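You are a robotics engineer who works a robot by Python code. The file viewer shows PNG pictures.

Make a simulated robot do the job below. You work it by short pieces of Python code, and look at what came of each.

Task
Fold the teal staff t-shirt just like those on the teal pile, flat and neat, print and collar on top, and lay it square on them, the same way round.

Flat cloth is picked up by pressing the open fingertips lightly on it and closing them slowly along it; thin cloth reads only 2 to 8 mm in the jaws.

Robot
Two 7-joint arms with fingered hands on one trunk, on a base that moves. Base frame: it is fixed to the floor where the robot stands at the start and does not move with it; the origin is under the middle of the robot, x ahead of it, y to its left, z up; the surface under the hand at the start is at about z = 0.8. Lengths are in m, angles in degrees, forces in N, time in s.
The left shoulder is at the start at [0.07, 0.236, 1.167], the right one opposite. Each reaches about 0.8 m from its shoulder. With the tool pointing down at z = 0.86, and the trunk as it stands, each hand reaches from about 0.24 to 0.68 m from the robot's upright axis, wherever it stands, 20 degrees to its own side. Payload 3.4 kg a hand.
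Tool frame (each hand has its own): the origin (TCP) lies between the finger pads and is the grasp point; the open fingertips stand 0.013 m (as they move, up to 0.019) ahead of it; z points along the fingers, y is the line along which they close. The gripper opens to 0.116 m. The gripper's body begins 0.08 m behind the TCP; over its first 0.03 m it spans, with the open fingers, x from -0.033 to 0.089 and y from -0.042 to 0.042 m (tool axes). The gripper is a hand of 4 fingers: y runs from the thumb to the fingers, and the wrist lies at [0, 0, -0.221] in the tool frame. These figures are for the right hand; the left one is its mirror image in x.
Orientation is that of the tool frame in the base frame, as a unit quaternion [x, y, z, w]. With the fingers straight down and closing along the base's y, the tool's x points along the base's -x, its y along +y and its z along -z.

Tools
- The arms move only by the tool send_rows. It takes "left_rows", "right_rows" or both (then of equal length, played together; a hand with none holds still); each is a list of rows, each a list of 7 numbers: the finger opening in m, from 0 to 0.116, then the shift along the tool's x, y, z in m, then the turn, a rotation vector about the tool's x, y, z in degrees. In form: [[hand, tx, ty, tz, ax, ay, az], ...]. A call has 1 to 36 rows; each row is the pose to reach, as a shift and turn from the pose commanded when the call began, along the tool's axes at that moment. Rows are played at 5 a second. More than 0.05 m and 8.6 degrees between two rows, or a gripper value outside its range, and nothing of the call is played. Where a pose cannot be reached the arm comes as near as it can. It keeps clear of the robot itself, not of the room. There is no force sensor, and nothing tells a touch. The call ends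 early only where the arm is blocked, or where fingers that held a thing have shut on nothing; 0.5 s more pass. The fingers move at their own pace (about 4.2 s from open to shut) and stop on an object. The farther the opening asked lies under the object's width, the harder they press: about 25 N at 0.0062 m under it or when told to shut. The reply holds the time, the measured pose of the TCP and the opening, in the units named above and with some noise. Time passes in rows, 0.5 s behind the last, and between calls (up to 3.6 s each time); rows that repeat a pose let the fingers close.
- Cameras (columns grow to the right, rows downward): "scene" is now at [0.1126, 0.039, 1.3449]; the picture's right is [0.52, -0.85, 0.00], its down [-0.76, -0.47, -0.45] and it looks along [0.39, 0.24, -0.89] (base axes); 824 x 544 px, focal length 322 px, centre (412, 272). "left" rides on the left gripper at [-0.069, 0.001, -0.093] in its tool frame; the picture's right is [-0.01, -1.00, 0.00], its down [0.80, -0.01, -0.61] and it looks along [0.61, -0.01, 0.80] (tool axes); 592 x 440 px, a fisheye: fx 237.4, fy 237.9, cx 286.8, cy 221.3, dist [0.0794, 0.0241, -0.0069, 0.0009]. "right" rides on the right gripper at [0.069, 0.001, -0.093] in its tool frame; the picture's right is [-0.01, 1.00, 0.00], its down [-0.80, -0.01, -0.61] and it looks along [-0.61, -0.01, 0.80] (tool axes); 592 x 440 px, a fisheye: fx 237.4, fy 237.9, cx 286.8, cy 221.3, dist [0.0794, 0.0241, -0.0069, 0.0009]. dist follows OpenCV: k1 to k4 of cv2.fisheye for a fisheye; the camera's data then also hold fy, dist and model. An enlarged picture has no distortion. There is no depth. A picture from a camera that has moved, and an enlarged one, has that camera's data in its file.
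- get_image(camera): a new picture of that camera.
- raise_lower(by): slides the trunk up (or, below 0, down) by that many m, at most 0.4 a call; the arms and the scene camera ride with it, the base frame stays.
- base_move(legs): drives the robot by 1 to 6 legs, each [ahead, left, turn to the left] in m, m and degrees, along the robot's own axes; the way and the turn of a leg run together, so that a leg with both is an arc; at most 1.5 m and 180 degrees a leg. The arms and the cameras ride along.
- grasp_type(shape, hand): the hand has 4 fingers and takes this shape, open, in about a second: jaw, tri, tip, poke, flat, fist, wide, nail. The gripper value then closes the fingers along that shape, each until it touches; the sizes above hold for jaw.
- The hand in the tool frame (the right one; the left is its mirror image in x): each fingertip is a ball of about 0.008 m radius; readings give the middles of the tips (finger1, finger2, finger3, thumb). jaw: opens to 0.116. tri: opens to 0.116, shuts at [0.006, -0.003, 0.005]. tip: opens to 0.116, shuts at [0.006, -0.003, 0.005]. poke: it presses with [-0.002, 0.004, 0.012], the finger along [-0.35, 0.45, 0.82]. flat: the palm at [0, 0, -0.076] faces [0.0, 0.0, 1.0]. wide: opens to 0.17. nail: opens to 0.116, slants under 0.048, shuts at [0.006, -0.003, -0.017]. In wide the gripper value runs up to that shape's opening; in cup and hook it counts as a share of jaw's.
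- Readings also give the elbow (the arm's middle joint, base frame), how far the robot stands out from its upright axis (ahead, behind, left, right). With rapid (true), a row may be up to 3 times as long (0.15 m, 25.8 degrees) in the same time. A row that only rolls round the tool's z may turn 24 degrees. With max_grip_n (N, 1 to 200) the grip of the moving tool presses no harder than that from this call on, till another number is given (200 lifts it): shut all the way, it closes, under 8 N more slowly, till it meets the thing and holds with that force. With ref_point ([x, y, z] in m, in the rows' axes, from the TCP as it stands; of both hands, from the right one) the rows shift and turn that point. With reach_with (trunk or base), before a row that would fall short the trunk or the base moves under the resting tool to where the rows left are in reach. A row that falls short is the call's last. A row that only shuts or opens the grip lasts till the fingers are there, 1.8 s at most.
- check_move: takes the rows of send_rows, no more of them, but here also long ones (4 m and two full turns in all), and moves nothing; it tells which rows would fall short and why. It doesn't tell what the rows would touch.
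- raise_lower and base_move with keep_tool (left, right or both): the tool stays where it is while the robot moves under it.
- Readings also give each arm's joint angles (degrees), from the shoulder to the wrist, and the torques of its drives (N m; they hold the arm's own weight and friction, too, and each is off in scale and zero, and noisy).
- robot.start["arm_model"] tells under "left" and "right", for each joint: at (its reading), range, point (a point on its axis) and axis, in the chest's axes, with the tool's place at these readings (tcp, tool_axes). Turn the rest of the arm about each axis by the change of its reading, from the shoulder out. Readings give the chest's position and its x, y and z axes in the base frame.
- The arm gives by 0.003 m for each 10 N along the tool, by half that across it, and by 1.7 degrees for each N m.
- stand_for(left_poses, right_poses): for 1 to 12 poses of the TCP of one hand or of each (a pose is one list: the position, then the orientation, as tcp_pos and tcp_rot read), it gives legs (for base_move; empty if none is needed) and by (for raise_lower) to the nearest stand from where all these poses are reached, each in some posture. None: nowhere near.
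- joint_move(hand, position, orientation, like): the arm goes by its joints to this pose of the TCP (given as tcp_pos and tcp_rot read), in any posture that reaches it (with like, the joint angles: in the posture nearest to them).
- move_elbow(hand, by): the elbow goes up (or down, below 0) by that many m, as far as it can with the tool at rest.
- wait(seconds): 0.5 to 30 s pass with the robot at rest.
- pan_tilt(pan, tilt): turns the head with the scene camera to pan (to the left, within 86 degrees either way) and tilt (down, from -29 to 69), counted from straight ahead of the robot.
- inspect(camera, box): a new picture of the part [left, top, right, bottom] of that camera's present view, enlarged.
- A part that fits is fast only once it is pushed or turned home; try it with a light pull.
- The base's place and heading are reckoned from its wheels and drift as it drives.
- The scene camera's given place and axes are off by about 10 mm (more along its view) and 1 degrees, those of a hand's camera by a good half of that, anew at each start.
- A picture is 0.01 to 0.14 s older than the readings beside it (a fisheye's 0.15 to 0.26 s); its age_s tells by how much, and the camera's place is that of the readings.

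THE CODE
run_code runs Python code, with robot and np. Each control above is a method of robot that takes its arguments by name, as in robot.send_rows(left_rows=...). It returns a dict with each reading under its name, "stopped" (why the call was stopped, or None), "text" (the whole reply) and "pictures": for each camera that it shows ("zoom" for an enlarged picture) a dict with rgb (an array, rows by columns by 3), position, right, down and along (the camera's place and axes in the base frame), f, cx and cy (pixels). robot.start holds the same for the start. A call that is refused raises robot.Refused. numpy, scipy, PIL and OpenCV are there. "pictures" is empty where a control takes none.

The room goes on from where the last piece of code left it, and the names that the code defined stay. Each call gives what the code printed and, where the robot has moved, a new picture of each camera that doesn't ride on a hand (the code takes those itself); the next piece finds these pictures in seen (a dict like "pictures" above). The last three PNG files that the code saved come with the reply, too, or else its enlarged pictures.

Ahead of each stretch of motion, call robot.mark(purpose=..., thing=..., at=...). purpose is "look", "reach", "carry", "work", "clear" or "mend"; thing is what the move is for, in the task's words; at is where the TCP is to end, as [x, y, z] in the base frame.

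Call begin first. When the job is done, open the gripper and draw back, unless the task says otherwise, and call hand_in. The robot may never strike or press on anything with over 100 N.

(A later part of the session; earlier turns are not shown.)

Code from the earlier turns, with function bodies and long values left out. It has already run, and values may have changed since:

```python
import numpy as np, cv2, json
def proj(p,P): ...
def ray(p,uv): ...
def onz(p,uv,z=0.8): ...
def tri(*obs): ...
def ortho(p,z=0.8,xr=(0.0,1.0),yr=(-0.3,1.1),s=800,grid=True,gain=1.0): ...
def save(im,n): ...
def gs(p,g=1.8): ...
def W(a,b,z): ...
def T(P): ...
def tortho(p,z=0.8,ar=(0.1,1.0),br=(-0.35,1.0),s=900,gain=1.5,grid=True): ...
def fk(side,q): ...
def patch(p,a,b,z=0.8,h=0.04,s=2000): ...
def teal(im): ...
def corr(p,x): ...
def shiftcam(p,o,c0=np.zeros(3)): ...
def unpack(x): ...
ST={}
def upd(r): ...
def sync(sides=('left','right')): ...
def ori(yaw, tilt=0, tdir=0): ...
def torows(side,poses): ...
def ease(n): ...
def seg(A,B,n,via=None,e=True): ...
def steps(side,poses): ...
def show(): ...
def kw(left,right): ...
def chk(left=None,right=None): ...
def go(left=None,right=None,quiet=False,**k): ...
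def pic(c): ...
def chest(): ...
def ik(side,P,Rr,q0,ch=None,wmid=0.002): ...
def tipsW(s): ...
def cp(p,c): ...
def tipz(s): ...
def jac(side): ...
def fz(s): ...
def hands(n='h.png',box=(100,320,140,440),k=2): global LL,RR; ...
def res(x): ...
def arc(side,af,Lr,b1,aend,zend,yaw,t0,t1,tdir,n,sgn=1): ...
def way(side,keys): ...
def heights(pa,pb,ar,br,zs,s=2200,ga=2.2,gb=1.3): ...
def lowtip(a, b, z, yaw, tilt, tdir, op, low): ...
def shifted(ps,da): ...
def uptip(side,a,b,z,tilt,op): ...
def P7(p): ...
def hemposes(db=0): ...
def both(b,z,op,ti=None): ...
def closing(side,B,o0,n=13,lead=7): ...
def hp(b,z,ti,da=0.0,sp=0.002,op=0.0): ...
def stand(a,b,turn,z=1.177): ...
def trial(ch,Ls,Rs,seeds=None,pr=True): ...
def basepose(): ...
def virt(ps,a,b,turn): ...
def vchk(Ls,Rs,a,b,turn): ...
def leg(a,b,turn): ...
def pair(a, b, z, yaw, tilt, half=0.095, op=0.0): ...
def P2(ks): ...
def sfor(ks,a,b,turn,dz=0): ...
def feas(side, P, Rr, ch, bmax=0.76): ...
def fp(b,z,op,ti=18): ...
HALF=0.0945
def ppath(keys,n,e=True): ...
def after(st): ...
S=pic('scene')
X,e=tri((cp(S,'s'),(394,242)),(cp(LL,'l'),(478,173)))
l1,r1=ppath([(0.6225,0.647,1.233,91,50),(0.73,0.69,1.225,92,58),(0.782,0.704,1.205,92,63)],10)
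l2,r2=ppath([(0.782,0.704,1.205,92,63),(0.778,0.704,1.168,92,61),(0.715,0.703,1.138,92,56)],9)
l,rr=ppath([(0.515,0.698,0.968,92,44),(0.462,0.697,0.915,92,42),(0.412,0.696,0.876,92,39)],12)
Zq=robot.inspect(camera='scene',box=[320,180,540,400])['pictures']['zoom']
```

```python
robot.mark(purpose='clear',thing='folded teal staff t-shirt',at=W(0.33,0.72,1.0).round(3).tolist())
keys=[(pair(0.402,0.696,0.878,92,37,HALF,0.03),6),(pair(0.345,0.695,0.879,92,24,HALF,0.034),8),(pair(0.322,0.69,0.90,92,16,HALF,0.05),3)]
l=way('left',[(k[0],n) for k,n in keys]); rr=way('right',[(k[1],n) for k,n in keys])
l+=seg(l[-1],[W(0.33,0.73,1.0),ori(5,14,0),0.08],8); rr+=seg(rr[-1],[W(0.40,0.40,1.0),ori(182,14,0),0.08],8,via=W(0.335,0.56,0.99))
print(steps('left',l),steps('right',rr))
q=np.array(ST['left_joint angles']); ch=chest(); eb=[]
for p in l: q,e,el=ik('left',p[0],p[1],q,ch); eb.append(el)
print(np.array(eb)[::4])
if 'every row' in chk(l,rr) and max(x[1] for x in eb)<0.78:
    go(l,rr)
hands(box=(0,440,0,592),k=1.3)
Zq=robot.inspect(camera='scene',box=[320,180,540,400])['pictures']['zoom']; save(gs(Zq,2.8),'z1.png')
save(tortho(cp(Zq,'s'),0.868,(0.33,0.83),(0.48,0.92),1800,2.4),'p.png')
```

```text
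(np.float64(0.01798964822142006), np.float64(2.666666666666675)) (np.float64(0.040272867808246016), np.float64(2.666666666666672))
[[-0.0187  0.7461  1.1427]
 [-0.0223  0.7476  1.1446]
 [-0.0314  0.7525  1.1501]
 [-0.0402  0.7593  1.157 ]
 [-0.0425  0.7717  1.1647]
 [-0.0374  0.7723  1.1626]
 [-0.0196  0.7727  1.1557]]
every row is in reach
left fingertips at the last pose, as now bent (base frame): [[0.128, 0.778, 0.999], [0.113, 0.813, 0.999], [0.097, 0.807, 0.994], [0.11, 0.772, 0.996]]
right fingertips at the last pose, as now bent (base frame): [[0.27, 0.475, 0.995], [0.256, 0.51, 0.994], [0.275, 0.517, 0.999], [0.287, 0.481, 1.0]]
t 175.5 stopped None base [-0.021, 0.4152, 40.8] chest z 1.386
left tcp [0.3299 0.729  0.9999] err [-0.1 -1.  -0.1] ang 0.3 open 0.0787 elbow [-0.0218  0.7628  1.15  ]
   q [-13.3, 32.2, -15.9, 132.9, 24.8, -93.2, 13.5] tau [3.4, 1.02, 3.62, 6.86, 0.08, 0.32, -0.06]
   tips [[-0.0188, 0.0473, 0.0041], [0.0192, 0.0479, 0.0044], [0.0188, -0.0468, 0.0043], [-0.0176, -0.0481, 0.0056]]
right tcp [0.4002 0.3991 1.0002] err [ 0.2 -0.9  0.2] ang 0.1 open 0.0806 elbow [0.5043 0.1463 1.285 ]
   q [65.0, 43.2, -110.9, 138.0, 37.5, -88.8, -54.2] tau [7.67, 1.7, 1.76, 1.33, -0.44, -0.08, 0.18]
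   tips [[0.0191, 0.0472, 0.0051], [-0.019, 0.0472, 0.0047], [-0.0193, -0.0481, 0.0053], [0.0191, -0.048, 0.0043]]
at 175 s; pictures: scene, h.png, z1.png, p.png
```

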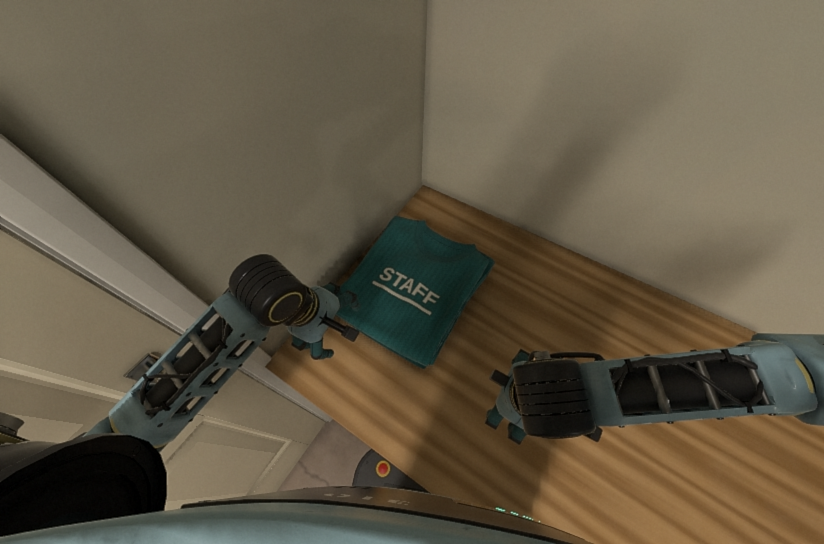

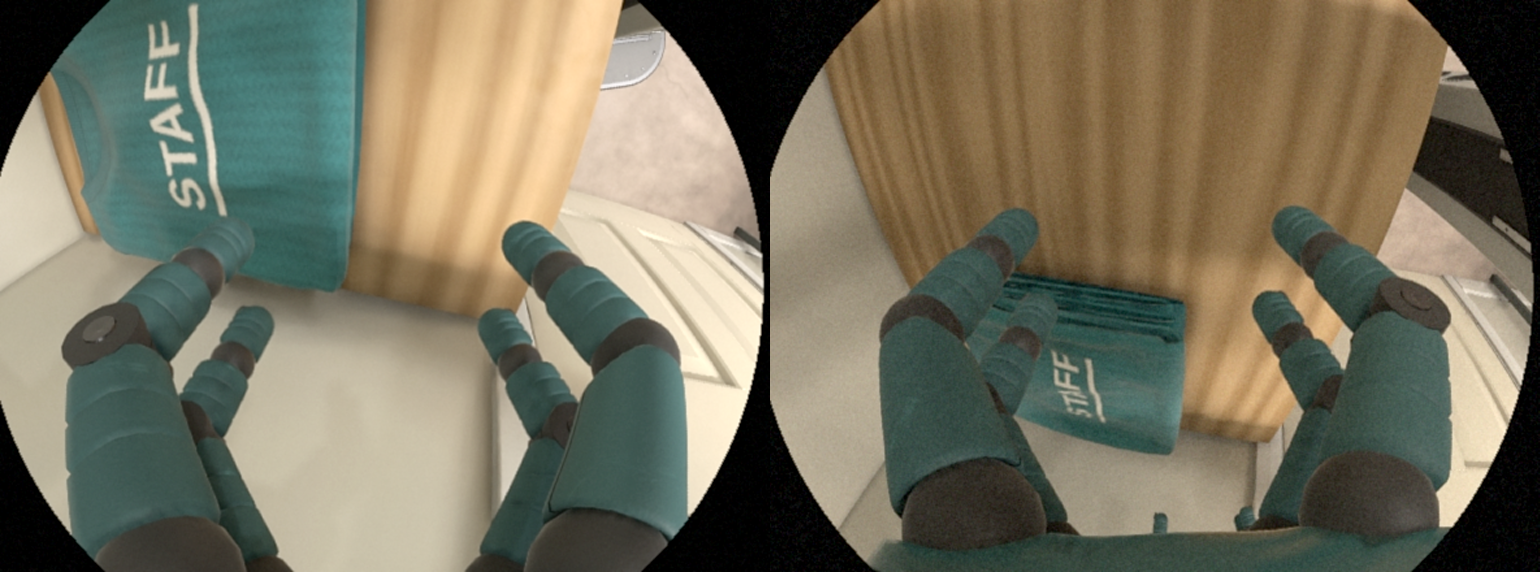

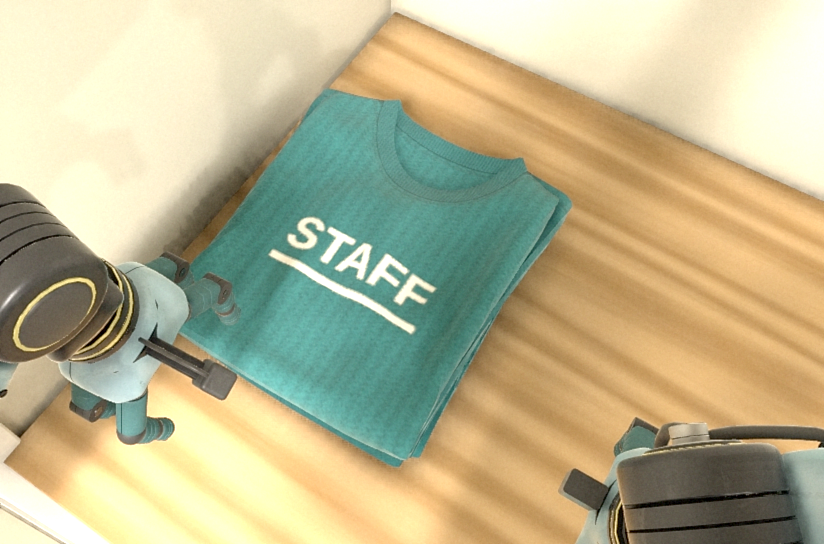

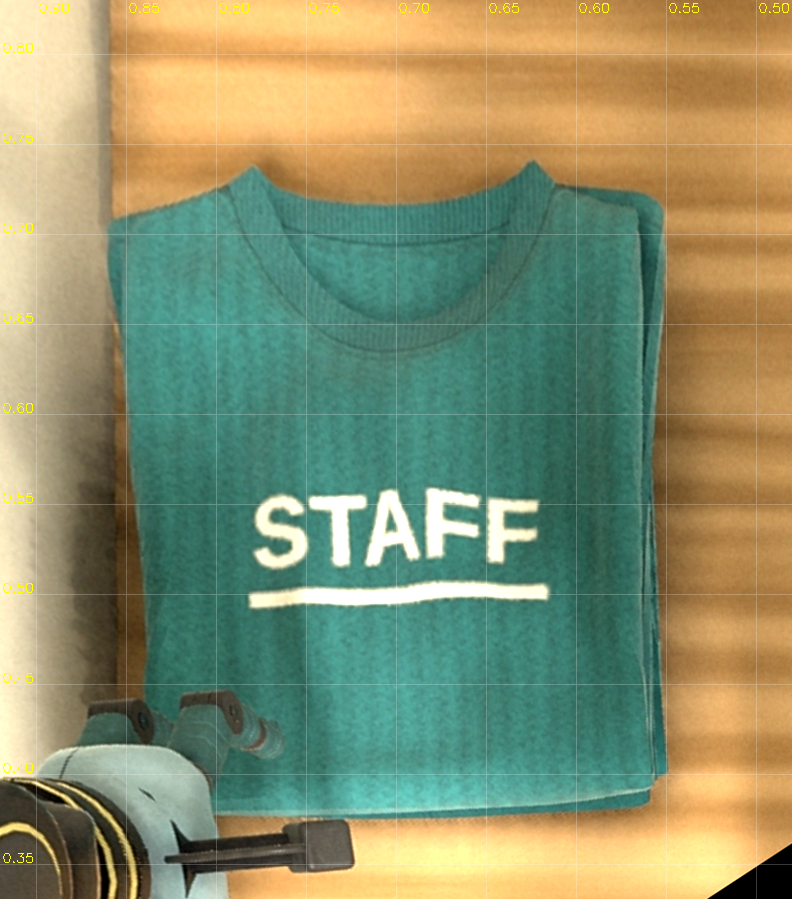

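```python
Zr=robot.inspect(camera='right',box=[170,195,340,360])['pictures']['zoom']; save(gs(Zr,2.8),'z1.png')
Zl=robot.inspect(camera='left',box=[20,0,300,240])['pictures']['zoom']; save(gs(Zl,1.9),'z2.png')
# height of the top from matching the scene and left views
for nm,(a,b) in {'S':(0.535,0.765),'A':(0.535,0.70),'F':(0.535,0.635),'line L':(0.50,0.775),'line R':(0.50,0.62),'collar':(0.645,0.705)}.items():
    best=[]
    for z in np.arange(0.85,0.90,0.002):
        P=onz(cp(Zq,'s'),proj(cp(Zq,'s'),W(a,b,0.868)),z); t=T(P)
        A=patch(cp(Zq,'s'),t[0],t[1],z,0.022,2000).astype(np.float32).mean(2); B=patch(cp(LL,'l'),t[0],t[1],z,0.027,2000).astype(np.float32).mean(2)
        best.append((float(cv2.matchTemplate(B,A,cv2.TM_CCOEFF_NORMED)[6:15,6:15].max()),round(z,3)))
    print(nm,max(best))
rows=[]
for z in (0.868,0.876):
    rows.append(np.hstack([tortho(cp(p,c),z,(0.36,0.78),(0.52,0.9),1100,g) for p,c,g in((Zq,'s',2.3),(LL,'l',1.4),(RR,'r',2.2))]))
save(np.vstack(rows),'m.png')
```

```text
S (0.9434055089950562, np.float64(0.882))
A (0.926472008228302, np.float64(0.888))
F (0.9320022463798523, np.float64(0.876))
line L (0.9582651853561401, np.float64(0.876))
line R (0.8031094670295715, np.float64(0.88))
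collar (0.4126618206501007, np.float64(0.874))
at 175 s; pictures: z1.png, z2.png, m.png
```

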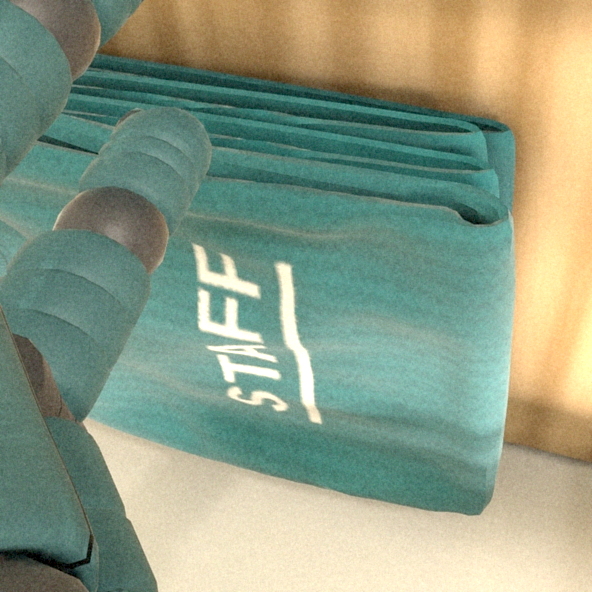

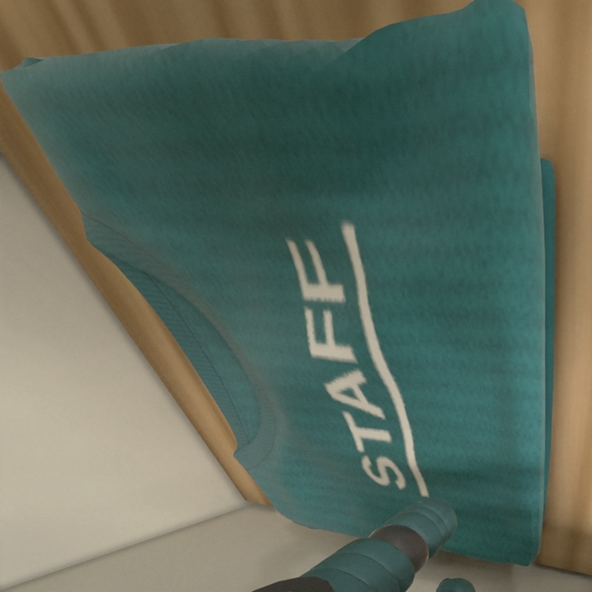

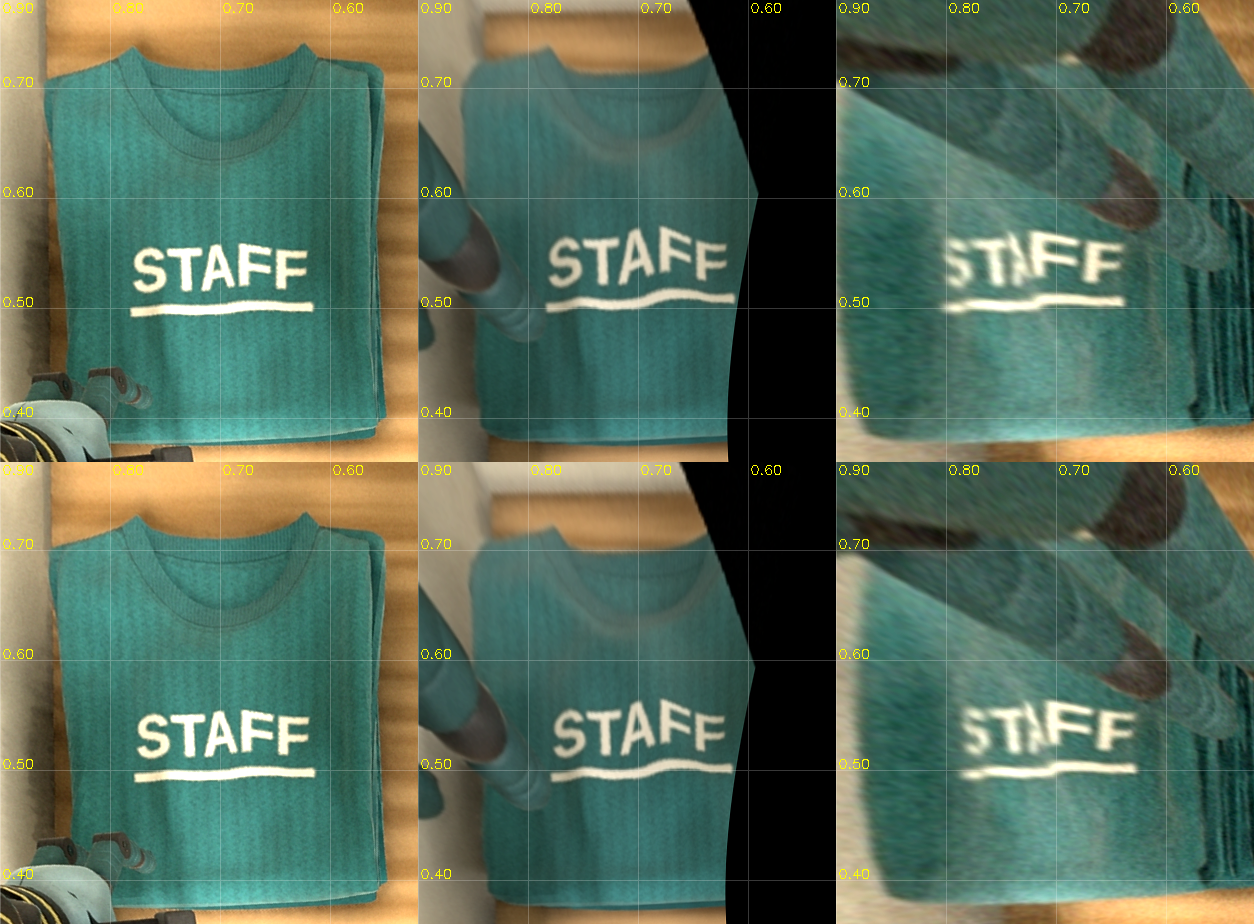

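Request:
hand_in()

```text
Handed in.
```

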